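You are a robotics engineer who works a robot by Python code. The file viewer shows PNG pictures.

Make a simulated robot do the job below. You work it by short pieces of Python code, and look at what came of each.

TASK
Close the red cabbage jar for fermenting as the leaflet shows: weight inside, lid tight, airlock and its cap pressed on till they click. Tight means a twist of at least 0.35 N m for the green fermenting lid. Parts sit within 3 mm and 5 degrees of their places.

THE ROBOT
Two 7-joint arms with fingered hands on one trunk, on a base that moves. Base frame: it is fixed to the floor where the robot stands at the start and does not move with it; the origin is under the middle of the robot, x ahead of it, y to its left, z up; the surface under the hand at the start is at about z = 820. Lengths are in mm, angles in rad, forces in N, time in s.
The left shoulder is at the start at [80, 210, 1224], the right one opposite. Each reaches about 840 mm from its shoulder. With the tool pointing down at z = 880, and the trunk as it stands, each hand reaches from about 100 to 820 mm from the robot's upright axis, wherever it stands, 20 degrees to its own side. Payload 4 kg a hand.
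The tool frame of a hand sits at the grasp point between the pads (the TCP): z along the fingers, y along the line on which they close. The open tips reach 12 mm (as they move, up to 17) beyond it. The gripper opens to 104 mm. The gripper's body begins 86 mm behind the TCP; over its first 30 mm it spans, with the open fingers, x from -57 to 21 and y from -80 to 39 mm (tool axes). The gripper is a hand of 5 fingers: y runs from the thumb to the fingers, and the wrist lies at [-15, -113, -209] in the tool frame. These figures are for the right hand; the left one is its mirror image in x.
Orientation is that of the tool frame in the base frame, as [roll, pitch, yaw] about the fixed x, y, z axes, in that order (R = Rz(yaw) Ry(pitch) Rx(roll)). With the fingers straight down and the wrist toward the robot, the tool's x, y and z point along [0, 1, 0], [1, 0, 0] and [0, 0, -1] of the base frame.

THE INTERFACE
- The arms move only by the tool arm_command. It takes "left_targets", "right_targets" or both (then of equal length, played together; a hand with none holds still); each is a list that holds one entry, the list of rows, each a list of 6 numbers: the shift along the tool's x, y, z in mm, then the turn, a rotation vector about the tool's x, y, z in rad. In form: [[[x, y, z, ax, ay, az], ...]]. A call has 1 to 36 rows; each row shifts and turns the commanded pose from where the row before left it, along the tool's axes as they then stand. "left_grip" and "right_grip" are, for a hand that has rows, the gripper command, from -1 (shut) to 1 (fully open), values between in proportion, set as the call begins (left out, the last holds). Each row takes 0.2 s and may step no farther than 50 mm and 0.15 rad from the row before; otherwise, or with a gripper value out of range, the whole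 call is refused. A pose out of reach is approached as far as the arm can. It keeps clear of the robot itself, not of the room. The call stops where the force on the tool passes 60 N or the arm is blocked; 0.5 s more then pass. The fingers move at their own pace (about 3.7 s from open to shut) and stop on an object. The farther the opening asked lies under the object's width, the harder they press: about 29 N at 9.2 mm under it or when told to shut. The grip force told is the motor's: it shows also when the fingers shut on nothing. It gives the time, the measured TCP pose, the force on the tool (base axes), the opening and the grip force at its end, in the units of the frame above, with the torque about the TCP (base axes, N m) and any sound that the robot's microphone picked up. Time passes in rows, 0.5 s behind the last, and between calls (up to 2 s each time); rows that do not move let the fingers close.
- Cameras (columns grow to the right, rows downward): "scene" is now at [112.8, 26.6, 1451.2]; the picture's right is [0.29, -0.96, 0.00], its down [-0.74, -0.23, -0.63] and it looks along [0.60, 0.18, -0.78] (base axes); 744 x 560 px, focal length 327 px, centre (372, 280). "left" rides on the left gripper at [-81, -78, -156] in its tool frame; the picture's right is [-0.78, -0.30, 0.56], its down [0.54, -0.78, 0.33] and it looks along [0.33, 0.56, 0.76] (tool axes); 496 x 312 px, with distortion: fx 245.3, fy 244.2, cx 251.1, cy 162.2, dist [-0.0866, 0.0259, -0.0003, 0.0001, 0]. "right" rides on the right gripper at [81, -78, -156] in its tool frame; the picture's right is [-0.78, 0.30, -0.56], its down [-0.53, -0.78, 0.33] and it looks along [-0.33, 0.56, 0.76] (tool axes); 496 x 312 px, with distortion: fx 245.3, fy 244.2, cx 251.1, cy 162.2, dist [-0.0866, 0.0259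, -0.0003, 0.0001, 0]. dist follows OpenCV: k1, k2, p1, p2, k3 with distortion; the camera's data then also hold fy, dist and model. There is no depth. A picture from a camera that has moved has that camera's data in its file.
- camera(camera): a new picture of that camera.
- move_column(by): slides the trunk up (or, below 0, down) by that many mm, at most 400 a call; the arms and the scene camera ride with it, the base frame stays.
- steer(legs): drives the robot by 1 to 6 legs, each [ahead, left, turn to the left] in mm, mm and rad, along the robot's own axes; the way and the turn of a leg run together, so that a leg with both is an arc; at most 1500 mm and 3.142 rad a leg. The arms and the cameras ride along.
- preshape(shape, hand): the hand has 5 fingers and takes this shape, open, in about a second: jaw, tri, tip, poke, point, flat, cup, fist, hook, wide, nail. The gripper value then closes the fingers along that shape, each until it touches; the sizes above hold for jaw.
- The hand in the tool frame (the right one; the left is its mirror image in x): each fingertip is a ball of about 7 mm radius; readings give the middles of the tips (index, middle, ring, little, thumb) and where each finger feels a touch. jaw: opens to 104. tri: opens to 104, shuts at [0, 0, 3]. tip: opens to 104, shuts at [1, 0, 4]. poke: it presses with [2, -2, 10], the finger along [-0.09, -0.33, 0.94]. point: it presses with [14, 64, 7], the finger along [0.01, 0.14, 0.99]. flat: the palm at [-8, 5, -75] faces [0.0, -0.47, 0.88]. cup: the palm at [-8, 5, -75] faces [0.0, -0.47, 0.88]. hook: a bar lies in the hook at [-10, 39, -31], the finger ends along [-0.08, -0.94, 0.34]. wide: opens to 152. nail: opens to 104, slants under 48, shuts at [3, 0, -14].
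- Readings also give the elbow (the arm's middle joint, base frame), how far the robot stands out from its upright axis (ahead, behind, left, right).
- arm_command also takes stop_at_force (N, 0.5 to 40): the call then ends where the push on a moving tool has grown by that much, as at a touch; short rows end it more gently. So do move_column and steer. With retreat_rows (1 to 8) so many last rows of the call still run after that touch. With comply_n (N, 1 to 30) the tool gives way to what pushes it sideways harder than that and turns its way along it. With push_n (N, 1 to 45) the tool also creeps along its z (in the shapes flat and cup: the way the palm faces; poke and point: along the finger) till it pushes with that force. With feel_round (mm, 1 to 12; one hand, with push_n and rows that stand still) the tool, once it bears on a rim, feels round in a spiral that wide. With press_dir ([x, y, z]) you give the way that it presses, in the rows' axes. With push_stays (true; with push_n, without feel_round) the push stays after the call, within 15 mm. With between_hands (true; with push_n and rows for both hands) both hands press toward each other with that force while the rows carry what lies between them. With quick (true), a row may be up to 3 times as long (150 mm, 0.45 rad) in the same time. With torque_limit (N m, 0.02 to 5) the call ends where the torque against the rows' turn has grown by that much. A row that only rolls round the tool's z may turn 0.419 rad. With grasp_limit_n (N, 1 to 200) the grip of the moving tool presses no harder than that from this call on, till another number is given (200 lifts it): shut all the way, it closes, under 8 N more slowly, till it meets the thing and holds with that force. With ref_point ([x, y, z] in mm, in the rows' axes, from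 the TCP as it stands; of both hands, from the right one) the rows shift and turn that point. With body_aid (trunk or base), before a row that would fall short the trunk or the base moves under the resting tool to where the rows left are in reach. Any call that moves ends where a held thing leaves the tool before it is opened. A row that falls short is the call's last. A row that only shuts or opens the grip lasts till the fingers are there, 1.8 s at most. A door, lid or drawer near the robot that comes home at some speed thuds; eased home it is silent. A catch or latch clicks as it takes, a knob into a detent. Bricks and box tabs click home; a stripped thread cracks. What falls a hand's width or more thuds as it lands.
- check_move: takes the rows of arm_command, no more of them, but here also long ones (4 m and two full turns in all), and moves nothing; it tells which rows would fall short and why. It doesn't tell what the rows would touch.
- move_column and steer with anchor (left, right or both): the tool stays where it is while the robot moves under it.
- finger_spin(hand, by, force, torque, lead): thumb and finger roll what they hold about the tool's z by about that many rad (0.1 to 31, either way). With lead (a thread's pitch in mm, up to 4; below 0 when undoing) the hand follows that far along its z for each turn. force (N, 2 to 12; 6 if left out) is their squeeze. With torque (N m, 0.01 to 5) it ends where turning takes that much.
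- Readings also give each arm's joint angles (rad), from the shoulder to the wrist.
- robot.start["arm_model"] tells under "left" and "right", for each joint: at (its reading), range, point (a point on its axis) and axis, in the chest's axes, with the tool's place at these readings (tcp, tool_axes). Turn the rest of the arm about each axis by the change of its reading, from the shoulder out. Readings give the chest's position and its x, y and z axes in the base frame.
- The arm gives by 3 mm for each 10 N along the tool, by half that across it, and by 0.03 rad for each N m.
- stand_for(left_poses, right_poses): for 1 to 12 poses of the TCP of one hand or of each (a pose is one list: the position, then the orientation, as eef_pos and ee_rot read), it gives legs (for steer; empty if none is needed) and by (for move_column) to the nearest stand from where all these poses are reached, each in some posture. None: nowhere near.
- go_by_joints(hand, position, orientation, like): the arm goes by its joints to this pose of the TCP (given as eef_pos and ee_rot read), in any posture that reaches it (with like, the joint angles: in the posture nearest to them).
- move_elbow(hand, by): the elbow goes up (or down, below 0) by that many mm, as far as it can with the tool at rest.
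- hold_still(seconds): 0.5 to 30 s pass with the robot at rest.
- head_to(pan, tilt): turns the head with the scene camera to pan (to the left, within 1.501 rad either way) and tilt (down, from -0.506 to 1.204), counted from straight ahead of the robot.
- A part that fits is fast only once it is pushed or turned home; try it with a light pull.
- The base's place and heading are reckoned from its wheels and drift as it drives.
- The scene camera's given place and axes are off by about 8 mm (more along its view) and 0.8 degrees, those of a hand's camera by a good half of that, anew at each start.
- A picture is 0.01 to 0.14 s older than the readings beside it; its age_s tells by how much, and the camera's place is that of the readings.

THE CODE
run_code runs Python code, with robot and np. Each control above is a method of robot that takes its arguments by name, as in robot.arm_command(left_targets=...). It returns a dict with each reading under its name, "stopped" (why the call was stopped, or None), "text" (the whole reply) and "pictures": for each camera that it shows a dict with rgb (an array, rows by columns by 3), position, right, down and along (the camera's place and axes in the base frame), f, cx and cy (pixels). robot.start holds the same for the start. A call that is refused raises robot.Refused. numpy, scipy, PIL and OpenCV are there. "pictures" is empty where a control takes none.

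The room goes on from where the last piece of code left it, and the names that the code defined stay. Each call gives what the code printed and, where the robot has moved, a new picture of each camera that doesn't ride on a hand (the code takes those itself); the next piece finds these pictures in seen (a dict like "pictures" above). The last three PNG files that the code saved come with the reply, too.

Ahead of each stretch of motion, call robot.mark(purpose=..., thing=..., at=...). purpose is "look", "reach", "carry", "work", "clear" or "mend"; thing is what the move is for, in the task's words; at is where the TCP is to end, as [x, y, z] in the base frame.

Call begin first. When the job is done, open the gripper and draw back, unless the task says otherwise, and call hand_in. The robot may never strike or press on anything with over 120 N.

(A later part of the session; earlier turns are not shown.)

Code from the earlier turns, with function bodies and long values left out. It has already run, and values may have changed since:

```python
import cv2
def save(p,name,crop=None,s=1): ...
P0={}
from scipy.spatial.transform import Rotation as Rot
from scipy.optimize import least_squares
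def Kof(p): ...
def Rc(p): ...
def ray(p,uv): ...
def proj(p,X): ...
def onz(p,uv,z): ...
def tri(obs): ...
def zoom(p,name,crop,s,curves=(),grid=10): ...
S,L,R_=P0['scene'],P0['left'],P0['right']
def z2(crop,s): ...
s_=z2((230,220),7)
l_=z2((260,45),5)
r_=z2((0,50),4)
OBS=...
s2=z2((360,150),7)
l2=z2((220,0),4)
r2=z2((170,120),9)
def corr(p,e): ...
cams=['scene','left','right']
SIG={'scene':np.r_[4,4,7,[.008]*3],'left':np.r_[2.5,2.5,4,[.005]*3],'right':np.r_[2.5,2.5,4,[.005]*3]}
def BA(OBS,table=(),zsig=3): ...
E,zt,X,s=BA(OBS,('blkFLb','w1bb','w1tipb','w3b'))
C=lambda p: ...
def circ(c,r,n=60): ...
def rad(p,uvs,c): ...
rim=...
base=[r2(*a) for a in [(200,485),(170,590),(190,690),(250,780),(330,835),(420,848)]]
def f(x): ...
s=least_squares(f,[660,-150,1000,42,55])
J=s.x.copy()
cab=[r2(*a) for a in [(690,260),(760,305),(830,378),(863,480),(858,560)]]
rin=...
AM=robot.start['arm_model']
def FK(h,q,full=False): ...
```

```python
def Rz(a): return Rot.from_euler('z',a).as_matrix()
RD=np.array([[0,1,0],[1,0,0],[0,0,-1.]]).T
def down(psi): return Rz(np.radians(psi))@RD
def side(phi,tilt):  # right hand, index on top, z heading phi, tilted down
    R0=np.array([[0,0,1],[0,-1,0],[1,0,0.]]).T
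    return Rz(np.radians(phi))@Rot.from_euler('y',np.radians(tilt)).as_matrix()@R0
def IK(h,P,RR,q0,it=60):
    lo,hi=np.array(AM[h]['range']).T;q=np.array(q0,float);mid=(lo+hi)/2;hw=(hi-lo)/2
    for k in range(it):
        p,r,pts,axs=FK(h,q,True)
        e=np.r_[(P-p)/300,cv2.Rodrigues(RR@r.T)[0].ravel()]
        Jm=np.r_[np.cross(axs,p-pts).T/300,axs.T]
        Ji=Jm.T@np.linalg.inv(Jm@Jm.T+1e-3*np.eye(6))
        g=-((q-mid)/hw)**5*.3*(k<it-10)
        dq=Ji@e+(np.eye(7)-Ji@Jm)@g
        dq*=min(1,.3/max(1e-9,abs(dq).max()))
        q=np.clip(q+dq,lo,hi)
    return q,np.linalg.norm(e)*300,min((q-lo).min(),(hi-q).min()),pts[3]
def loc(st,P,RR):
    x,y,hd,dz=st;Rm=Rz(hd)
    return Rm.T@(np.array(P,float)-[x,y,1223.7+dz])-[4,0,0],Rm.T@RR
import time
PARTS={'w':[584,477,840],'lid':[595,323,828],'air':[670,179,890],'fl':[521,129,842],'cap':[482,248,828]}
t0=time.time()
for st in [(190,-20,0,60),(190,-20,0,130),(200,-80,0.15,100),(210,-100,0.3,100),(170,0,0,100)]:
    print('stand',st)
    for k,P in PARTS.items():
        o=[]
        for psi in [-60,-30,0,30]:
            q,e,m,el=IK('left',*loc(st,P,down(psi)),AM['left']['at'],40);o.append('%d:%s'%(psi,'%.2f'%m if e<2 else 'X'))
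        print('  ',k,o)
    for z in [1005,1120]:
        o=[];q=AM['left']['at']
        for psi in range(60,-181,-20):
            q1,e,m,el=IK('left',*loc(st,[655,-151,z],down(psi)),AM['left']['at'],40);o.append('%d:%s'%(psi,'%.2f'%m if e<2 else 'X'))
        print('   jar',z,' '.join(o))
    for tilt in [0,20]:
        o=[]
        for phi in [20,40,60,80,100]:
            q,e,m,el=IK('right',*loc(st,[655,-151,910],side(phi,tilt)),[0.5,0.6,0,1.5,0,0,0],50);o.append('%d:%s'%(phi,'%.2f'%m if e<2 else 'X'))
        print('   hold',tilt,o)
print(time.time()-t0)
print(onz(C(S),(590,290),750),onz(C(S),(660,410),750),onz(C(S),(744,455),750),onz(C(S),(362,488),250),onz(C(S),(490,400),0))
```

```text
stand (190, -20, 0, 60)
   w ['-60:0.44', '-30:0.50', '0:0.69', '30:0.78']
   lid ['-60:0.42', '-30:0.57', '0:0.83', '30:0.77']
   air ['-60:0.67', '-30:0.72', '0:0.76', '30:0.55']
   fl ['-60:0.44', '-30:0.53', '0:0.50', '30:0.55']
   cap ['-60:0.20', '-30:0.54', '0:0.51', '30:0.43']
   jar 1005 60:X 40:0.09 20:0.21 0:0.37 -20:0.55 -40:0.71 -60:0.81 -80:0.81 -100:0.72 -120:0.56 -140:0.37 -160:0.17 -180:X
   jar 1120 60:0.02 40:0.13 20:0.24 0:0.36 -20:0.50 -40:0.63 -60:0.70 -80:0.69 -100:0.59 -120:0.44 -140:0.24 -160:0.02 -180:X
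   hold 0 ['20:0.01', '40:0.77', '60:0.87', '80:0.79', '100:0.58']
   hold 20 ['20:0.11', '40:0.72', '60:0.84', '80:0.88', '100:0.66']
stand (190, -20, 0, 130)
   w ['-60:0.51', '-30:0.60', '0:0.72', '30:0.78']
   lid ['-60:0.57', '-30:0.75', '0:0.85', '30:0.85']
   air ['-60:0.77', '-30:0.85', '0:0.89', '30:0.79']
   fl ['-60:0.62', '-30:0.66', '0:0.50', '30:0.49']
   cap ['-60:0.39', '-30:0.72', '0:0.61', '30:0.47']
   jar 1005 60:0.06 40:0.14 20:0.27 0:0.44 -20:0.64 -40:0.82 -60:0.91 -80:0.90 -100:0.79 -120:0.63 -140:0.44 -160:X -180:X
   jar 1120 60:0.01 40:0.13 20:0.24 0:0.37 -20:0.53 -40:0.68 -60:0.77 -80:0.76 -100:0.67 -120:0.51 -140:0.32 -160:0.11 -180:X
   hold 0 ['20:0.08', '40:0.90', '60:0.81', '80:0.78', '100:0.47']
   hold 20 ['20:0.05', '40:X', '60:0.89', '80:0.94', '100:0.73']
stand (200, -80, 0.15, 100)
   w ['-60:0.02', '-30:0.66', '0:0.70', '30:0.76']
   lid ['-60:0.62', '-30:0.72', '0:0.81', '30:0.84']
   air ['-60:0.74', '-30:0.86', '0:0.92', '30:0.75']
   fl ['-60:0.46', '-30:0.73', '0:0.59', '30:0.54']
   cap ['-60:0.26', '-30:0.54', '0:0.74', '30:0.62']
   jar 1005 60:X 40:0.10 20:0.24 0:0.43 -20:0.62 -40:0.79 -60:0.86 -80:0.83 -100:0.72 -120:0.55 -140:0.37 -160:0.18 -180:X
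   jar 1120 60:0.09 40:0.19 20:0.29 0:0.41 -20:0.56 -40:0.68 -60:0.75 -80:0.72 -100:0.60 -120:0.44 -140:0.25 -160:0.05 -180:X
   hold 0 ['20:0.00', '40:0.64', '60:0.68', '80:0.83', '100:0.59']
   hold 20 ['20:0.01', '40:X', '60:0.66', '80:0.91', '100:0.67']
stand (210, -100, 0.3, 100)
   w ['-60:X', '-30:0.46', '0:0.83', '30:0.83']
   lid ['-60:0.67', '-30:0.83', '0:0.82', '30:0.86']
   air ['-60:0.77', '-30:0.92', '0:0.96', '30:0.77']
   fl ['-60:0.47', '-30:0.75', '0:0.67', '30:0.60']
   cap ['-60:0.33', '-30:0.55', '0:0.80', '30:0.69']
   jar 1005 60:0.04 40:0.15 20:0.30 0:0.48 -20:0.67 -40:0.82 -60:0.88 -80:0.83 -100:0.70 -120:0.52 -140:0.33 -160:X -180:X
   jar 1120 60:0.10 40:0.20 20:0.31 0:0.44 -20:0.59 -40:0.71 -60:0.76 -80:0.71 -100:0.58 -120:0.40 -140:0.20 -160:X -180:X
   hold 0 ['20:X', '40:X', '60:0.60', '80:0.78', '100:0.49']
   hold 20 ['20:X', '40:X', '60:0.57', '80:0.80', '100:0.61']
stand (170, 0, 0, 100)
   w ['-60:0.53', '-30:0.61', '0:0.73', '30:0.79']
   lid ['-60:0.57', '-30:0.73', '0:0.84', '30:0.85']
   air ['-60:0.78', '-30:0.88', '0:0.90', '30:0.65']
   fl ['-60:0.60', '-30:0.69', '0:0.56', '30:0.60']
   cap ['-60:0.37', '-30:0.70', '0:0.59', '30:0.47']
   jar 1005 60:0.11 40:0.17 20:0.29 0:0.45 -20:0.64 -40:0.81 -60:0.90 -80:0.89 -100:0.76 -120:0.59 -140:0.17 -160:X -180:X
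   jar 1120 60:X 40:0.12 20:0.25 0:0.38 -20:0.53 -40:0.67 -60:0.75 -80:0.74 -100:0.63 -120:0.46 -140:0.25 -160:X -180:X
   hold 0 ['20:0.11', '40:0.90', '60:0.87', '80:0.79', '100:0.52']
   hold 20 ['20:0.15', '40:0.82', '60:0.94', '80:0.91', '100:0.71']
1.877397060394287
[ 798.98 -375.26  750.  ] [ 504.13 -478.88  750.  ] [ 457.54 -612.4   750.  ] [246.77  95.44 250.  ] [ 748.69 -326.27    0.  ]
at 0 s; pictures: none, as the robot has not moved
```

```python
ST=robot.start
def pose(h,r=None):
    r=r or ST
    return np.array(r[h+'_eef_pos'],float),Rot.from_euler('xyz',r[h+'_ee_rot']).as_matrix()
st=(170,0,0,100)
for phi,tilt in [(50,0),(60,0),(70,0),(60,15)]:
  for q0 in ([0.5,0.6,0,1.5,0,0,0],AM['right']['at'],[0.8,1,-0.5,1.5,1,-0.5,0]):
    q,e,m,el=IK('right',*loc(st,[655,-151,910],side(phi,tilt)),q0,100);print(phi,tilt,q,round(e,1),round(m,2),el+[174,0,1324])
# follow a straight way with the model
def follow(h,st,way,q,n=12,pr=True):
    for (Pa,Ra),(Pb,Rb) in zip(way[:-1],way[1:]):
        rv=Rot.from_matrix(Rb@Ra.T).as_rotvec()
        for t in np.linspace(0,1,n+1)[1:]:
            P=np.array(Pa)*(1-t)+np.array(Pb)*t;RR=Rot.from_rotvec(rv*t).as_matrix()@Ra
            q,e,m,el=IK(h,*loc(st,P,RR),q,14)
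            if pr: print(P,q,round(e,1),round(m,2),el+[st[0]+4,st[1],1224+st[3]])
    return q
P,RR=pose('right')
Rh=side(60,0)
q=follow('right',st,[(P+[170,0,100],RR),(np.array([655,-151,930])-Rh[:,2]*130,Rh)],AM['right']['at'])
```

```text
50 0 [-0.97 -0.32  0.66  1.23  0.2   0.58  1.6 ] 0.0 0.83 [ 179.05 -295.89 1044.38]
50 0 [-1.26  0.55  2.4   1.23  1.39 -1.23 -0.76] 0.0 0.16 [ 290.29  -45.91 1076.42]
50 0 [ 1.14 -0.3  -0.61  1.23  1.97 -0.85 -0.81] 0.0 0.72 [ 198.39 -122.05 1041.95]
60 0 [ 0.91 -0.15 -0.47  1.17  1.94 -0.93 -0.68] 0.0 0.92 [ 206.23 -167.15 1030.06]
60 0 [-1.18  0.42  2.23  1.17  1.36 -1.3  -0.65] 0.0 0.34 [ 287.64  -81.48 1055.58]
60 0 [ 0.97 -0.16 -0.51  1.17  1.92 -0.94 -0.68] 0.0 0.9 [ 207.66 -164.24 1030.31]
70 0 [ 0.72 -0.02 -0.3   1.08  1.87 -1.07 -0.59] 0.0 0.93 [ 228.58 -198.94 1024.42]
70 0 [-1.09  0.2   1.85  1.08  1.53 -1.27 -0.56] 0.0 0.72 [ 264.43 -145.07 1031.14]
70 0 [ 0.78 -0.02 -0.35  1.08  1.87 -1.07 -0.59] 0.0 0.93 [ 228.77 -198.53 1024.43]
60 15 [ 0.44 -0.2  -0.11  1.42  1.64 -0.69 -0.46] 0.0 0.96 [ 180.3  -179.93 1033.51]
60 15 [-1.2   0.56  2.29  1.42  1.03 -1.25 -0.62] 0.0 0.28 [ 298.99  -48.12 1076.48]
60 15 [ 0.78 -0.21 -0.36  1.42  1.55 -0.77 -0.45] 0.0 0.94 [ 188.77 -158.79 1034.68]
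[ 653.07  -85.86 1251.29] [-1.02  1.35  0.84  1.88 -1.03 -1.82 -0.42] 0.0 0.19 [ 390.22   43.24 1247.32]
[ 647.33 -102.01 1222.08] [-1.09  1.41  1.08  2.02 -0.98 -1.68 -0.53] 0.0 0.32 [ 371.27   57.78 1267.82]
[ 641.6  -118.17 1192.88] [-1.09  1.46  1.29  2.12 -0.84 -1.61 -0.65] 0.0 0.4 [ 371.43   60.89 1286.19]
[ 635.87 -134.33 1163.67] [-1.03  1.49  1.52  2.19 -0.65 -1.6  -0.79] 0.0 0.37 [ 389.14   53.85 1298.64]
[ 630.13 -150.48 1134.46] [-0.91  1.48  1.74  2.21 -0.44 -1.66 -0.91] 0.0 0.35 [ 419.35   35.92 1299.58]
[ 624.4  -166.64 1105.25] [-0.77  1.41  1.94  2.18 -0.24 -1.76 -0.99] 0.0 0.24 [ 451.28    8.76 1284.46]
[ 618.67 -182.8  1076.04] [-0.65  1.3   2.1   2.1  -0.06 -1.87 -1.  ] 0.0 0.14 [ 472.93  -21.66 1253.75]
[ 612.93 -198.96 1046.83] [-0.57  1.15  2.19  1.99  0.12 -1.95 -0.95] 0.0 0.06 [ 476.86  -48.32 1211.65]
[ 607.2  -215.11 1017.62] [-0.54  0.96  2.24  1.84  0.35 -1.98 -0.83] 0.0 0.03 [ 459.71  -67.44 1162.84]
[ 601.47 -231.27  988.42] [-0.58  0.75  2.25  1.66  0.62 -1.93 -0.68] 0.0 0.08 [ 422.08  -81.63 1113.83]
[ 595.73 -247.43  959.21] [-0.64  0.55  2.23  1.46  0.89 -1.83 -0.57] 0.0 0.18 [ 375.78  -99.05 1074.78]
[ 590.   -263.58  930.  ] [-0.66  0.38  2.17  1.24  1.11 -1.73 -0.53] 0.0 0.27 [ 337.   -123.8  1049.67]
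at 0 s; pictures: none, as the robot has not moved
```

```python
def IK2(h,P,RR,q0,it=80):
    lo,hi=np.array(AM[h]['range']).T;q=np.array(q0,float)
    for k in range(it):
        p,r,pts,axs=FK(h,q,True)
        e=np.r_[(P-p)/300,cv2.Rodrigues(RR@r.T)[0].ravel()]
        Jm=np.r_[np.cross(axs,p-pts).T/300,axs.T]
        Ji=Jm.T@np.linalg.inv(Jm@Jm.T+1e-4*np.eye(6))
        dq=Ji@e+(np.eye(7)-Ji@Jm)@(np.array(q0)-q)*.3*(k<it-8)
        dq*=min(1,.3/max(1e-9,abs(dq).max()));q=np.clip(q+dq,lo,hi)
    return q,np.linalg.norm(e)*300,min((q-lo).min(),(hi-q).min()),pts[3]
Rh=side(65,0);PH=np.array([655,-151,920.]);PRE=PH-Rh[:,2]*130
for q0 in ([1.0,0.4,-0.9,1.3,1.9,-0.8,-0.8],[1.3,0.6,-1.2,1.3,2,-0.6,-1.2],[0.6,0.0,-0.2,1.3,1.8,-1,-0.5],[-0.5,-0.2,0.8,1.3,1.8,-1,-0.5]):
    for P in (PRE,PH):
        q,e,m,el=IK2('right',*loc(st,P,Rh),q0);print(q,round(e,1),round(m,2),el+[174,0,1324]);q0=q
qpre=IK2('right',*loc(st,PRE,Rh),[1.0,0.4,-0.9,1.3,1.9,-0.8,-0.8])[0]
qa=np.array(AM['right']['at'])
for t in np.linspace(0,1,11):
    p,r,pts,axs=FK('right',qa*(1-t)+qpre*t,True);o=[4,0,1324]
    print(p+o,pts[5]+o,pts[3]+o,r[:,2])
```

```text
[ 1.4  -0.01 -0.48  1.11  1.64 -1.42 -0.48] 0.0 0.47 [ 239.05 -192.69 1024.16]
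[ 1.3  -0.14 -0.75  1.18  1.76 -1.06 -0.57] 0.0 0.57 [ 223.33 -161.21 1028.92]
[ 1.87  0.61 -2.13  1.11  2.86 -0.94 -0.91] 48.9 0.0 [ 182.77 -378.78 1083.31]
[ 1.86  0.38 -2.12  1.18  2.84 -0.68 -1.01] 0.0 0.01 [ 201.28 -322.35 1048.75]
[ 0.85 -0.01  0.06  1.11  1.65 -1.41 -0.48] 0.0 0.6 [ 237.67 -193.77 1024.15]
[ 0.67 -0.1  -0.26  1.18  1.9  -0.98 -0.6 ] 0.0 0.96 [ 210.73 -185.51 1027.2 ]
[-0.24 -0.02  1.12  1.11  1.68 -1.39 -0.48] 0.0 0.61 [ 232.87 -197.67 1024.19]
[-0.4  -0.12  0.63  1.18  2.11 -0.87 -0.66] 0.0 0.75 [ 198.9  -220.83 1027.99]
[ 487.   -73.6 1284.7] [ 372.8  -89.1 1493.4] [ 260.2   11.9 1233.6] [ 0.  0. -1.]
[ 536.37 -111.44 1258.16] [ 413.94 -113.32 1462.72] [ 294.81  -44.04 1195.54] [ 0.05 -0.1  -0.99]
[ 569.85 -153.47 1212.9 ] [ 452.42 -151.8  1420.37] [ 309.49 -105.61 1159.96] [ 0.03 -0.15 -0.99]
[ 583.29 -197.21 1151.98] [ 481.11 -204.15 1367.26] [ 303.88 -165.62 1127.51] [-0.03 -0.14 -0.99]
[ 574.45 -236.89 1082.87] [ 493.23 -266.28 1305.08] [ 280.17 -217.28 1098.74] [-0.11 -0.06 -0.99]
[ 546.17 -265.2  1015.54] [ 484.3  -330.86 1236.22] [ 242.72 -255.06 1074.14] [-0.2   0.1  -0.97]
[ 507.16 -277.3   959.77] [ 453.55 -388.66 1163.64] [ 197.52 -275.38 1054.11] [-0.25  0.32 -0.91]
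[ 469.3  -274.37  922.51] [ 404.63 -430.45 1090.72] [ 151.37 -276.98 1038.95] [-0.21  0.58 -0.78]
[ 442.62 -264.39  906.07] [ 345.35 -449.22 1021.03] [ 110.97 -261.12 1028.85] [-0.08  0.81 -0.58]
[ 430.86 -259.16  907.64] [ 286.31 -441.9   958.14] [  82.14 -231.26 1023.92] [ 0.15  0.94 -0.31]
[ 430.06 -268.82  920.3 ] [ 238.87 -410.45  905.32] [  69.05 -192.69 1024.16] [ 0.42  0.91 -0.  ]
at 0 s; pictures: none, as the robot has not moved
```

```python
LOG=[]
def rep(r,hs=('left','right'),full=False):
    global ST
    ST=r;LOG.append(r)
    if full: print(r['text']);return r
    print('t',r['t'],'stopped',r['stopped'],{k:v for k,v in r.items() if k not in robot.start and k!='pictures'})
    for h in hs: print(' ',h,r[h+'_eef_pos'],r[h+'_ee_rot'],'F',r[h+'_ft_force'],'T',r[h+'_torque'],'open',r[h+'_opening'],r[h+'_finger_force'],'q',r[h+'_joint angles'])
    return r
def eul(RR): return Rot.from_matrix(RR).as_euler('xyz').tolist()
PH=np.array([655,-151,925.]);PRE=PH-Rh[:,2]*130
qpre=IK2('right',*loc(st,PRE,Rh),[0.2,0,0.7,1.11,1.65,-1.4,-0.48])[0];print(qpre)
path=np.array([FK('right',qa*(1-t)+qpre*t)[0]+[4,0,1324] for t in np.linspace(0,1,11)]);print(path)
dj=np.linalg.norm(path[:,:2]-PH[:2],axis=1)
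assert np.all((dj>150)|(path[:,2]>1070)) and path[:,2].min()>880
robot.mark(purpose='reach',thing='red cabbage jar',at=PRE.tolist())
rep(robot.move_column(by=100))
rep(robot.go_by_joints(hand='right',position=(PRE-[170,0,0]).tolist(),orientation=eul(Rh),like=qpre.tolist()))
def snap(*cs):
    o={}
    for c in cs or cams:
        r=robot.camera(camera=c);o[c]=r['pictures'][c];o[c]['cam']=c;o[c]['st']=r if 'left_eef_pos' in r else ST
    return o
P1=snap()
save(P1['right'],'b.png',None,2)
```

```text
[ 0.19 -0.02  0.69  1.13  1.67 -1.4  -0.46]
[[ 487.    -73.6  1284.7 ]
 [ 522.08  -70.66 1237.33]
 [ 544.86  -71.36 1182.02]
 [ 554.3   -75.8  1124.34]
 [ 551.6   -83.54 1070.3 ]
 [ 539.99  -94.58 1024.8 ]
 [ 523.59 -110.15  990.43]
 [ 505.62 -132.89  966.91]
 [ 486.64 -165.97  951.29]
 [ 463.59 -211.56  938.99]
 [ 430.06 -268.82  925.3 ]]
Traceback (most recent call last):
  File "code10", line 15, in <module>
    assert np.all((dj>150)|(path[:,2]>1070)) and path[:,2].min()>880
           ^^^^^^^^^^^^^^^^^^^^^^^^^^^^^^^^^^^^^^^^^^^^^^^^^^^^^^^^^
AssertionError
at 0 s; pictures: none, as the robot has not moved
```

```python
def snap(*cs):
    o={}
    for c in cs or cams:
        r=robot.camera(camera=c);o[c]=r['pictures'][c];o[c]['cam']=c;o[c]['st']=r if 'left_eef_pos' in r else ST
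    return o
HP=np.array([[x,y,z] for x in (-58,24) for y in (-68,0,74) for z in (11,-60,-129)]+[[81,-78,-156],[110,-78,-156]],float)
def clr(qb,dz=100):
    out=[]
    for t in np.linspace(0,1,41):
        p,r=FK('right',qa*(1-t)+qb*t);W=p+[4,0,1224+dz]+HP@r.T
        d=np.linalg.norm(W[:,:2]-PH[:2],axis=1)-62
        dj=np.hypot(np.maximum(d,0),np.maximum(W[:,2]-1010,0)).min()
        out.append([dj,W[:,2].min()])
    return np.min(out,axis=0)
for q1 in (0.2,0.5,0.7,0.9,1.1,1.3):
    qb=IK2('right',*loc(st,PRE,Rh),[q1,0,0.9-q1,1.11,1.65,-1.4,-0.48])[0];print(qb,clr(qb))
```

```text
[ 0.19 -0.02  0.69  1.13  1.67 -1.4  -0.46] [  0.  867.3]
[ 0.5  -0.02  0.4   1.13  1.66 -1.4  -0.46] [  0.  867.3]
[ 0.7  -0.02  0.2   1.13  1.65 -1.41 -0.46] [  0.  867.3]
[ 0.9  -0.02  0.    1.13  1.65 -1.41 -0.46] [  0.   865.48]
[ 1.1  -0.02 -0.2   1.13  1.64 -1.41 -0.46] [  0.   861.19]
[ 1.31 -0.02 -0.39  1.13  1.64 -1.42 -0.46] [  6.59 854.85]
at 0 s; pictures: none, as the robot has not moved
```

```python
for z,back,tilt in [(990,140,0),(1020,140,0),(1050,140,0)]:
  for q1 in (0.5,0.8,1.1):
    Rp=side(65,tilt);Pp=np.r_[(PH-Rh[:,2]*back)[:2],z]
    qb,e,m,el=IK2('right',*loc(st,Pp,Rp),[q1,0,0.9-q1,1.3,1.65,-1.4,-0.48]);print(z,qb,el+[174,0,1324],clr(qb))
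```

```text
990 [ 0.5  -0.07  0.4   1.4   1.64 -1.4  -0.24] [ 221.92 -186.18 1025.83] [  0.   927.18]
990 [ 0.81 -0.06  0.12  1.4   1.61 -1.42 -0.24] [ 227.17 -182.13 1025.74] [  6.66 921.69]
990 [ 1.12 -0.06 -0.17  1.4   1.59 -1.44 -0.24] [ 232.14 -178.51 1025.77] [ 17.75 912.33]
1020 [ 0.5  -0.08  0.4   1.51  1.62 -1.39 -0.14] [ 218.46 -184.39 1026.35] [  0.   951.23]
1020 [ 0.81 -0.07  0.12  1.51  1.6  -1.42 -0.14] [ 224.68 -179.58 1026.22] [ 21.44 945.39]
1020 [ 1.12 -0.07 -0.17  1.51  1.57 -1.44 -0.14] [ 230.58 -175.28 1026.25] [ 30.68 935.16]
1050 [ 0.5  -0.08  0.4   1.61  1.61 -1.39 -0.04] [ 217.93 -184.03 1026.44] [ 13.54 974.78]
1050 [ 0.81 -0.08  0.12  1.61  1.58 -1.42 -0.04] [ 224.28 -179.14 1026.3 ] [ 39.64 968.85]
1050 [ 1.12 -0.08 -0.17  1.61  1.56 -1.44 -0.04] [ 230.28 -174.76 1026.34] [ 45.1  958.97]
at 0 s; pictures: none, as the robot has not moved
```

```python
PRE=np.r_[(PH-Rh[:,2]*140)[:2],1040]
qpre=IK2('right',*loc(st,PRE,Rh),[1.0,0,-0.1,1.55,1.6,-1.4,-0.1])[0];print(qpre,clr(qpre))
robot.mark(purpose='reach',thing='red cabbage jar',at=PRE.tolist())
rep(robot.move_column(by=100))
rep(robot.go_by_joints(hand='right',position=(PRE-[170,0,0]).tolist(),orientation=eul(Rh),like=qpre.tolist()),full=True)
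P1=snap()
save(P1['right'],'b.png',None,2)
```

```text
[ 1.02 -0.08 -0.07  1.58  1.57 -1.43 -0.07] [ 35.57 955.11]
t 1.8 stopped None {}
  left [438.2, 396.1, 1259.1] [-3.138, 0.001, 1.57] F [0.0, -0.4, 0.0] T [-0.02, -0.01, -0.03] open 103.9 0.1 q [1.105, 1.21, -0.489, 1.782, 1.044, -2.014, 0.122]
  right [488.9, -70.2, 1280.5] [-3.139, 0.001, 1.573] F [0.2, -0.8, -0.6] T [0.03, 0.0, -0.03] open 103.4 0.1 q [-0.86, 1.318, 0.543, 1.73, -0.958, -2.014, -0.325]
solution.py:74: UserWarning: Gimbal lock detected. Setting third angle to zero since it is not possible to uniquely determine all angles.
t: 7.0
left_eef_pos: [438.4, 397.4, 1258.9]
left_ee_rot: [-3.139, 0.001, 1.57]
left_ft_force: [0.3, 0.0, -0.3]
left_torque: [0.01, 0.01, 0.01]
left_opening: 103.9
left_finger_force: 0.0
left_shape: jaw
left_fingertips: [[-5.7, 57.5, 2.8], [11.6, 58.9, 3.4], [27.8, 59.8, -0.3], [44.0, 56.6, -19.6], [0.1, -59.5, 2.3]]
left_joint angles: [1.105, 1.211, -0.489, 1.78, 1.045, -2.012, 0.12]
left_elbow: [194.6, 459.6, 1199.7]
right_eef_pos: [426.6, -278.2, 1039.3]
right_ee_rot: [2.582, -1.565, 1.699]
right_ft_force: [0.1, -0.3, 0.4]
right_torque: [-0.02, -0.05, 0.01]
right_opening: 103.4
right_finger_force: 0.0
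right_shape: jaw
right_fingertips: [[5.7, 57.6, 2.8], [-10.5, 58.0, 3.9], [-27.9, 59.1, 0.1], [-42.5, 57.0, -19.5], [0.0, -59.0, 2.4]]
right_joint angles: [1.011, -0.066, -0.065, 1.571, 1.576, -1.44, -0.07]
right_elbow: [62.7, -176.0, 1022.9]
trunk travel left (down, up): [-699.0, 141.0]
robot x, y, heading: [-0.2, 2.1, 0.0]
stands out: [514.0, 270.0, 526.0, 470.0]
chest position: [1.6, 1.2, 1324.0]
chest axes: [[1.0, 0.0, -0.0018], [0.0, 1.0, -0.0006], [0.0018, 0.0006, 1.0]]
head pan, tilt: [0.297, 0.885]
at 7 s; pictures: scene, b.png
```

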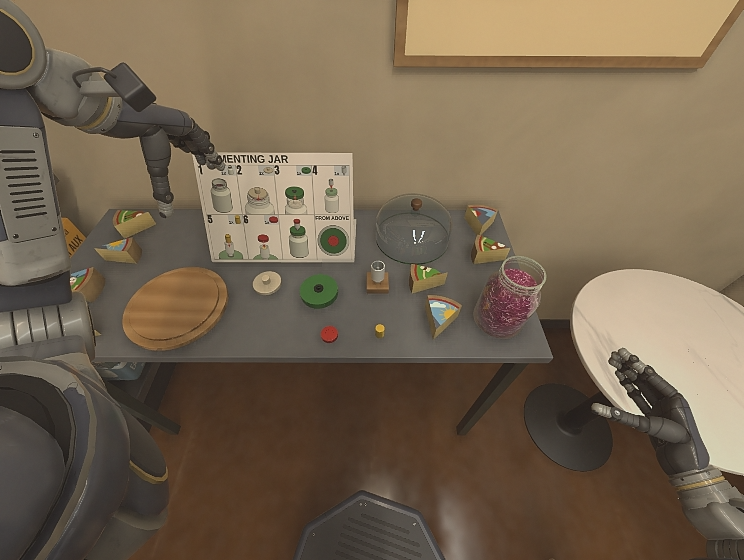

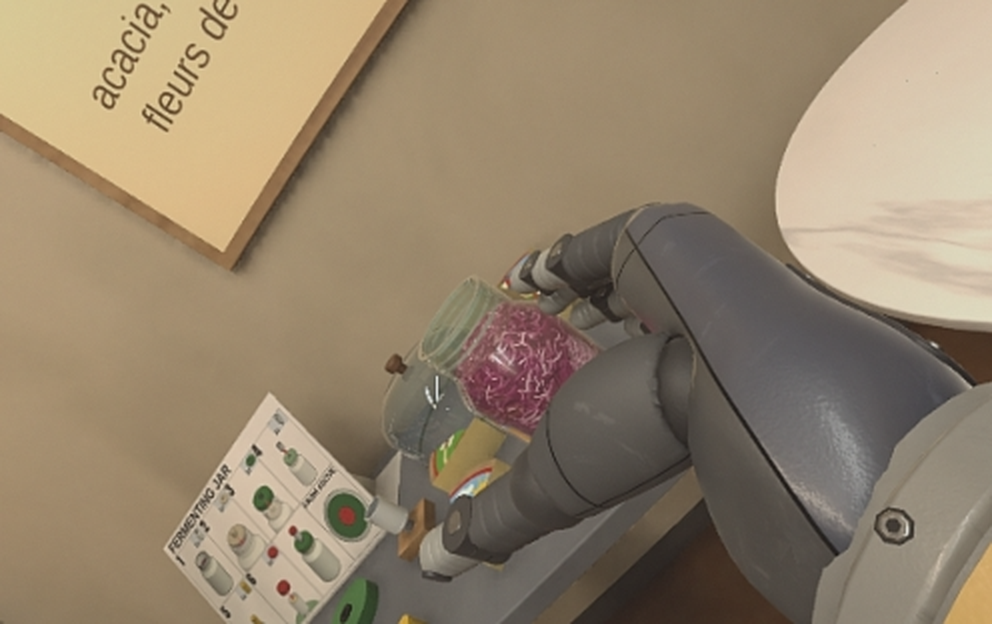

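```python
import warnings;warnings.filterwarnings('ignore')
robot.mark(purpose='reach',thing='weight',at=[608,397,1259])
rep(robot.steer(legs=[[170,0,0]]))
rep(robot.preshape(shape='tip',hand='left'),full=True)
P2=snap()
save(P2['left'],'a.png',None,2)
save(P2['right'],'b.png',None,2)
zoom(P2['scene'],'c.png',(60,50,260,240),5)
```

```text
t 9.2 stopped None {}
  left [609.4, 396.1, 1257.8] [-3.138, 0.001, 1.57] F [0.7, 0.2, 0.4] T [0.02, 0.0, 0.02] open 103.9 0.0 q [1.107, 1.211, -0.489, 1.78, 1.045, -2.014, 0.12]
  right [597.7, -277.5, 1039.7] [2.582, -1.565, 1.699] F [-0.6, -0.1, 0.4] T [0.02, -0.01, 0.01] open 103.4 0.0 q [1.011, -0.066, -0.065, 1.573, 1.576, -1.442, -0.07]
t: 10.1
left_eef_pos: [608.4, 396.5, 1258.3]
left_ee_rot: [-3.139, 0.001, 1.57]
left_ft_force: [-0.6, 0.3, -0.1]
left_torque: [0.01, -0.01, -0.04]
left_opening: 103.4
left_finger_force: 0.2
left_shape: tip
left_fingertips: [[-0.6, 57.5, 3.6], [9.4, -4.0, -43.0], [24.7, -7.1, -50.0], [37.5, -8.7, -55.4], [0.1, -59.5, 2.3]]
left_joint angles: [1.107, 1.211, -0.489, 1.78, 1.045, -2.012, 0.12]
left_elbow: [364.8, 459.8, 1201.2]
right_eef_pos: [596.7, -278.2, 1040.6]
right_ee_rot: [2.582, -1.565, 1.699]
right_ft_force: [0.2, -0.7, 0.0]
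right_torque: [0.01, 0.01, 0.0]
right_opening: 103.4
right_finger_force: 0.0
right_shape: jaw
right_fingertips: [[5.7, 57.6, 2.8], [-10.5, 58.0, 3.9], [-27.9, 59.1, 0.1], [-42.5, 57.0, -19.5], [0.0, -59.0, 2.4]]
right_joint angles: [1.011, -0.066, -0.065, 1.573, 1.576, -1.44, -0.07]
right_elbow: [229.3, -178.0, 1024.5]
trunk travel left (down, up): [-698.0, 142.0]
robot x, y, heading: [176.7, -0.7, 0.003]
stands out: [504.0, 270.0, 526.0, 470.0]
chest position: [173.4, 0.9, 1323.1]
chest axes: [[1.0, 0.0008, -0.0015], [-0.0008, 1.0, -0.0007], [0.0015, 0.0007, 1.0]]
head pan, tilt: [0.297, 0.885]
at 10 s; pictures: scene, a.png, b.png, c.png
```

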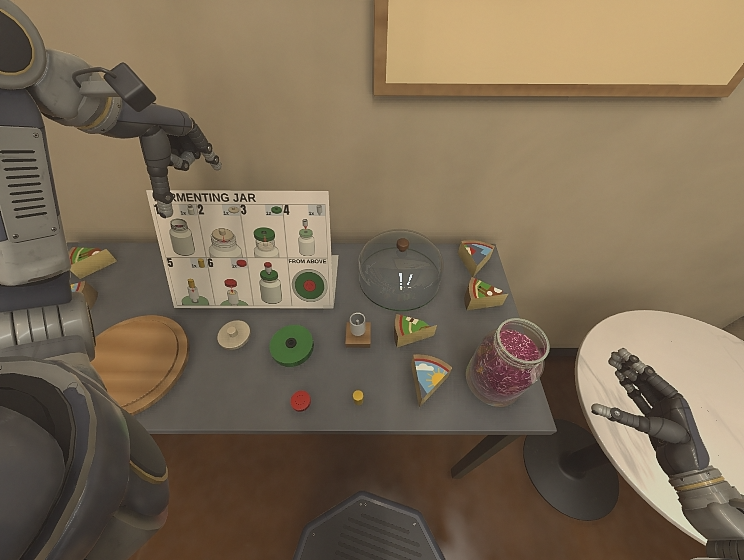

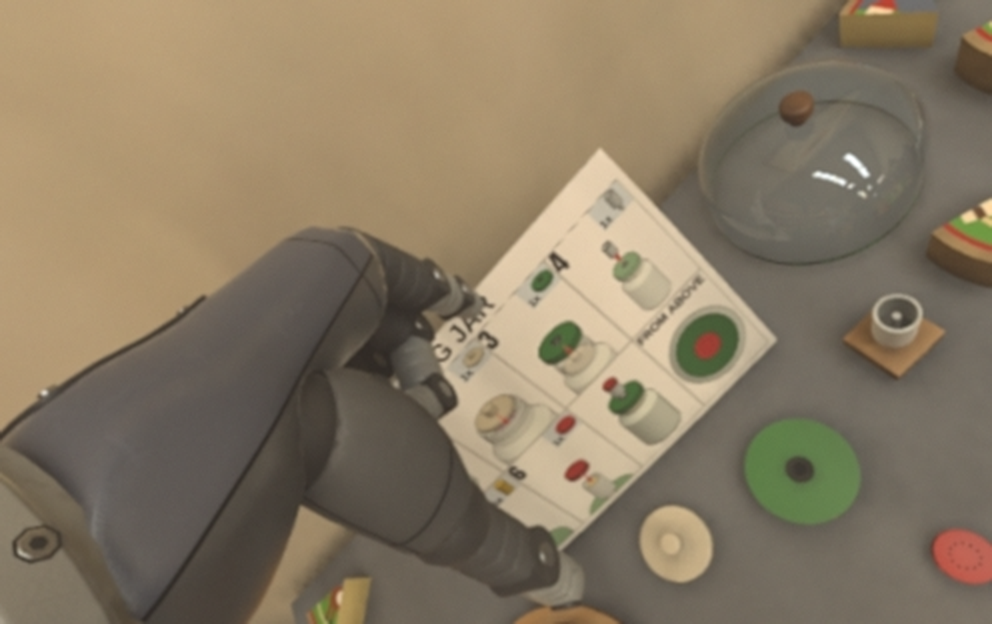

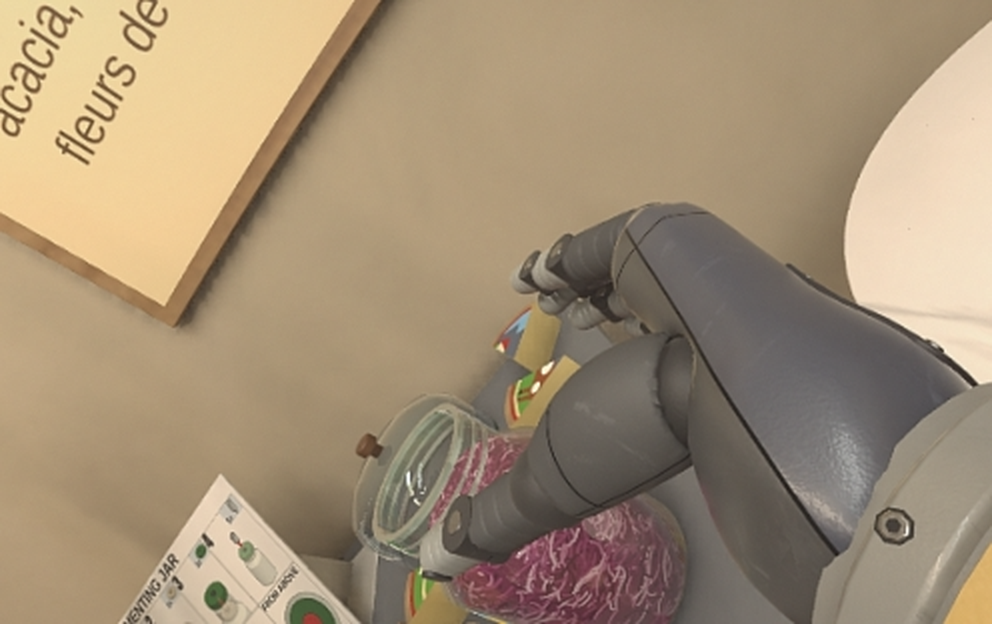

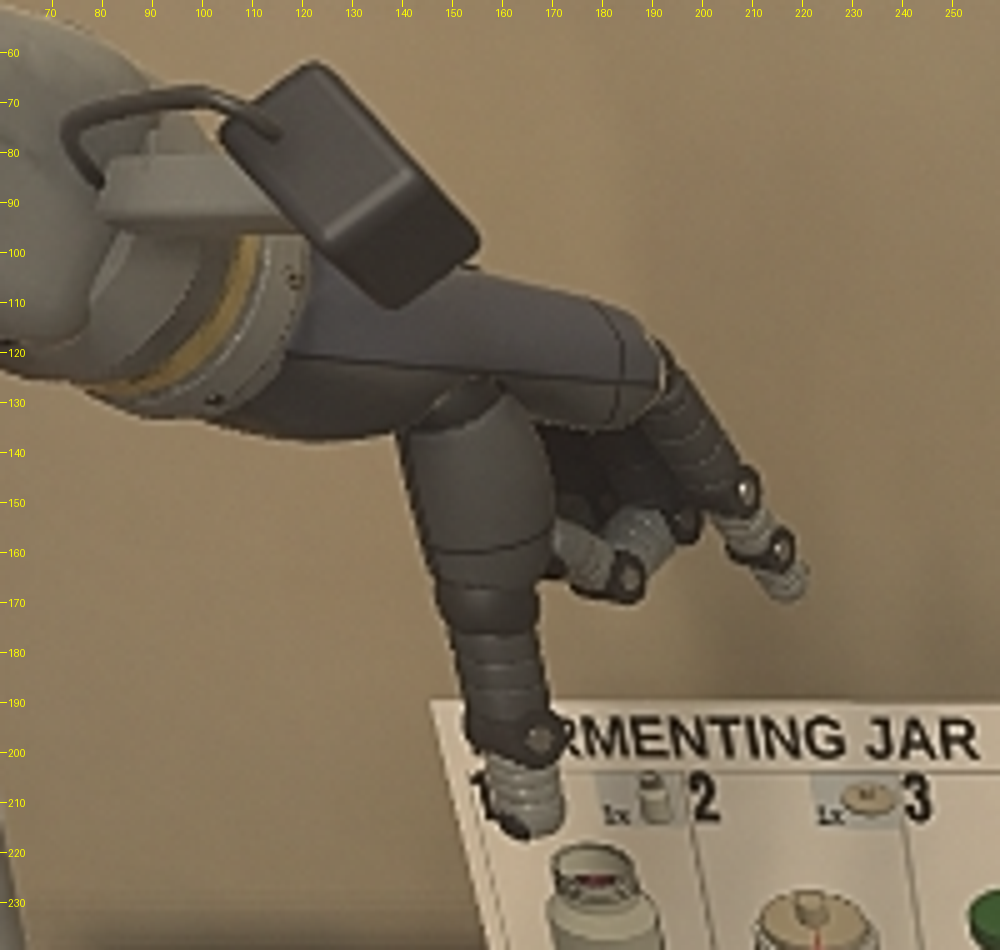

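```python
CMD={h:pose(h) for h in ('left','right')}
def plan(h,pts,Rend=None,vmax=42,wmax=.13,rad=40,acc=14,n=None,rspan=(0,1)):
    P0_,R0=CMD[h];W=[np.array(P0_,float)]+[np.array(p,float) for p in pts]
    D=[W[0]]
    for a,b,c in zip(W[:-2],W[1:-1],W[2:]):
        la,lc=np.linalg.norm(b-a),np.linalg.norm(c-b)
        p=b+(a-b)/la*min(rad,la*.5);q=b+(c-b)/lc*min(rad,lc*.5)
        D+=[(1-t)**2*p+2*t*(1-t)*b+t*t*q for t in np.linspace(0,1,12)]
    D.append(W[-1]);D=np.array(D)
    sl=np.r_[0,np.cumsum(np.linalg.norm(np.diff(D,axis=0),axis=1))];Lp=sl[-1]
    rv=np.zeros(3) if Rend is None else Rot.from_matrix(Rend@R0.T).as_rotvec()
    ramp=max(1,vmax/acc)
    for N in ([n] if n else range(1,37)):
        i=np.arange(N);w=np.minimum(np.minimum(i+.7,N-i-.3)/ramp,1);sw=w.sum();w=w/sw
        if Lp/sw<=vmax and np.linalg.norm(rv)/(rspan[1]-rspan[0])/sw<=wmax: break
    u=np.cumsum(w)
    return [(np.array([np.interp(t*Lp,sl,D[:,k]) for k in range(3)]),Rot.from_rotvec(rv*np.clip((t-rspan[0])/(rspan[1]-rspan[0]),0,1)).as_matrix()@R0) for t in u]
def torows(h,ps):
    P,RR=CMD[h];rows=[]
    for p,r in ps:
        rows.append(np.r_[RR.T@(p-P),Rot.from_matrix(RR.T@r).as_rotvec()].tolist());P,RR=p,r
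    return rows
def run(left=None,right=None,check=True,full=False,hold=0,**kw):
    pl={h:list(p) for h,p in (('left',left),('right',right)) if p is not None}
    N=max(len(p) for p in pl.values())+hold
    for h in pl: pl[h]+= [pl[h][-1] if pl[h] else CMD[h]]*(N-len(pl[h]))
    a={h+'_targets':[torows(h,pl[h])] for h in pl}
    r=robot.arm_command(**a,**kw);rep(r,tuple(pl),full)
    for h in pl:
        P,RR=pose(h,r);p,q=pl[h][-1];dp=P-p;dr=Rot.from_matrix(RR@q.T).as_rotvec()
        print('  err',h,dp,np.degrees(dr))
        free=r['stopped'] is None and np.linalg.norm(dp)<2.5 and not any(k in kw for k in ('push_n','comply_n'))
        k=.4 if free else 1
        CMD[h]=(p+k*dp,Rot.from_rotvec(k*dr).as_matrix()@q)
    return r
def chk(left=None,right=None):
    a={h+'_targets':[torows(h,p)] for h,p in (('left',left),('right',right)) if p is not None}
    r=robot.check_move(**a);print(r['text']);return r
def g(mm,full=104): return float(np.clip(2*mm/full-1,-1,1))
tg=[584,476,895]
pl=plan('left',[tg],down(10));r=chk(pl);print({k:v for k,v in r.items() if k!='text'})
```

```text
every row is in reach
left fingertips at the last pose, as now bent (base frame): [[641.0, 484.0, 893.0], [578.0, 483.0, 939.0], [571.0, 498.0, 946.0], [568.0, 509.0, 951.0], [525.0, 465.0, 894.0]]
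{'stopped': None, 'every row is in reach': '', 'left fingertips at the last pose, as now bent (base frame)': [[641.0, 484.0, 893.0], [578.0, 483.0, 939.0], [571.0, 498.0, 946.0], [568.0, 509.0, 951.0], [525.0, 465.0, 894.0]], 'pictures': {}}
at 10 s; pictures: scene
```

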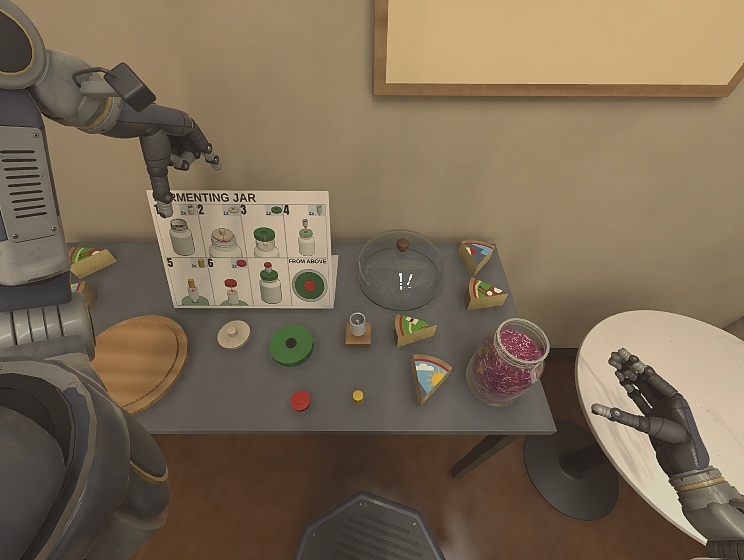

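```python
robot.mark(purpose='reach',thing='weight',at=[584,476,841])
run(pl,left_grip=g(46))
P3=snap()
save(P3['left'],'a.png',None,2)
print(ST['left_fingertips'])
```

```text
t 13.6 stopped None {"left joints allow a turn about the tool's z of": [2.793, -3.491]}
  left [583.9, 475.8, 896.1] [-3.137, 0.004, 1.744] F [0.3, -0.3, -0.4] T [0.0, -0.02, 0.01] open 44.9 0.1 q [1.569, 0.326, -0.887, 1.539, 0.569, -1.178, -0.525]
  err left [-0.1 -0.2  1.1] [-0.27  0.22 -0.08]
[[0.3, 29.6, 3.7], [9.1, -4.2, -47.3], [25.2, -6.8, -55.4], [37.2, -8.0, -60.9], [-0.5, -30.9, 2.7]]
at 14 s; pictures: scene, a.png
```

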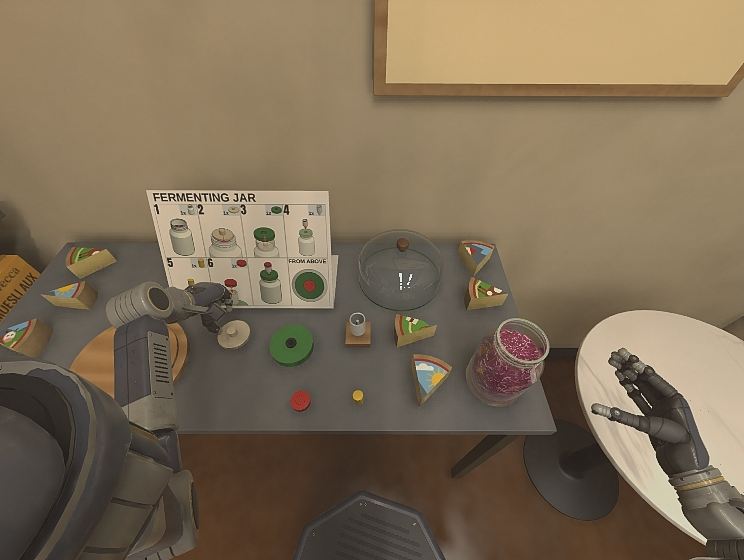

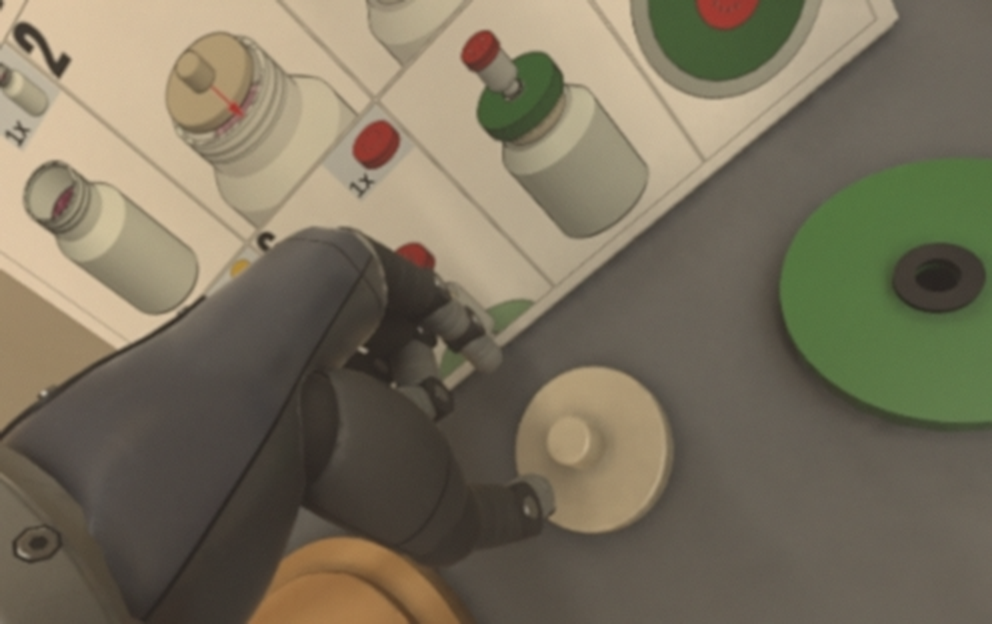

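```python
from scipy.ndimage import map_coordinates
from scipy.spatial import ConvexHull
def samp(p,uv):
    im=np.asarray(p['rgb']).astype(float)
    return np.stack([map_coordinates(im[...,k],[uv[:,1],uv[:,0]],order=1,mode='nearest') for k in range(3)],1)
def cylpts(o,zb,n=72): return np.r_[circ(o[:3],o[3],n),circ([o[0],o[1],zb],o[3],n)]
NA=np.linspace(0,2*np.pi,120,endpoint=False);NN=np.c_[np.cos(NA),np.sin(NA)]
def hulld(uv,mp): return (uv@NN.T-(mp@NN.T).max(0)).max(1)
ISC={'lid':lambda c:c[1]>c[0]*1.12 and c[1]>c[2]*1.3,'cap':lambda c:c[0]>c[1]*1.7,'fl':lambda c:c[0]>c[2]*1.9 and c[1]>c[2]*1.45,'w':lambda c:c[0]>c[2]*1.3 and c[0]>115}
def gray(c): return c[0]<c[2]*1.25 and c[1]<c[0]*1.05 and c.mean()>60
def edges(p,mp,isc,w=4,n=48,isout=gray):
    H=mp[ConvexHull(mp).vertices];H=np.r_[H,H[:1]];sl=np.r_[0,np.cumsum(np.linalg.norm(np.diff(H,axis=0),axis=1))]
    at=lambda t:np.array([np.interp(t%sl[-1],sl,H[:,k]) for k in (0,1)])
    out=[];hh,ww=p['rgb'].shape[:2];ts=np.linspace(-w,w,int(8*w)+1)
    for t in np.linspace(0,sl[-1],n,endpoint=False):
        c=at(t);d=at(t+1)-at(t-1);nr=np.array([d[1],-d[0]])/np.linalg.norm(d)
        uv=c+ts[:,None]*nr
        if uv.min()<1 or uv[:,0].max()>ww-2 or uv[:,1].max()>hh-2: continue
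        col=samp(p,uv)
        if not(isc(col[0]) and isout(col[-1])): continue
        bg=col[-1]/np.linalg.norm(col[-1]);ch=col-np.outer(col@bg,bg);v=ch@ch[0]/(ch[0]@ch[0])
        k=np.where(v>.2)[0].max()
        k0=max(0,k-8);lev=v[k0]*.5
        k=np.where(v>lev)[0].max()
        if k+1>=len(v): continue
        out.append(c+nr*(ts[k]+(v[k]-lev)/(v[k]-v[k+1])*(ts[1]-ts[0])))
    return np.array(out)
CY={'w':np.array([583.6,476.1,828.4,39.5]),'lid':np.array([594.6,322.8,839.7,51]),'cap':np.array([481.7,248.4,830,21.5]),'fl':np.array([521,129.3,850,11])}
for P in (P0,P1):
    for c in P: P[c]['old']=True
PICS=[P0['scene'],P0['left'],P0['right'],P1['scene'],P1['left'],P2['scene'],P2['left'],P3['left']]
ED=[]
for p in PICS:
    for k,o in CY.items():
        if (o[:3]-p['position'])@p['along']<.6*np.linalg.norm(o[:3]-p['position']): continue
        e=edges(p,proj(C(p),cylpts(o,zt)),ISC[k],w=7 if p is P3['left'] else 4)
        if len(e)>10: ED.append((p,k,e));print(p['cam'],k,len(e),end='; ')
zoom(P3['left'],'a.png',(240,0,496,290),4,[e for p,k,e in ED if p is P3['left']])
zoom(P2['left'],'b.png',(280,30,496,300),4,[e for p,k,e in ED if p is P2['left']])
zoom(P2['scene'],'c.png',(205,225,565,425),4,[e for p,k,e in ED if p is P2['scene']])
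```

```text
scene w 48; scene lid 48; scene cap 48; scene fl 48; left w 48; left lid 48; left cap 48; left fl 44; right fl 48; scene w 48; scene lid 48; scene cap 48; scene fl 48; left w 48; left lid 48; left cap 48; left fl 48; scene w 48; scene lid 48; scene cap 48; scene fl 48; left w 48; left lid 48; left cap 34; left w 42; left lid 21;
at 14 s; pictures: a.png, b.png, c.png
```

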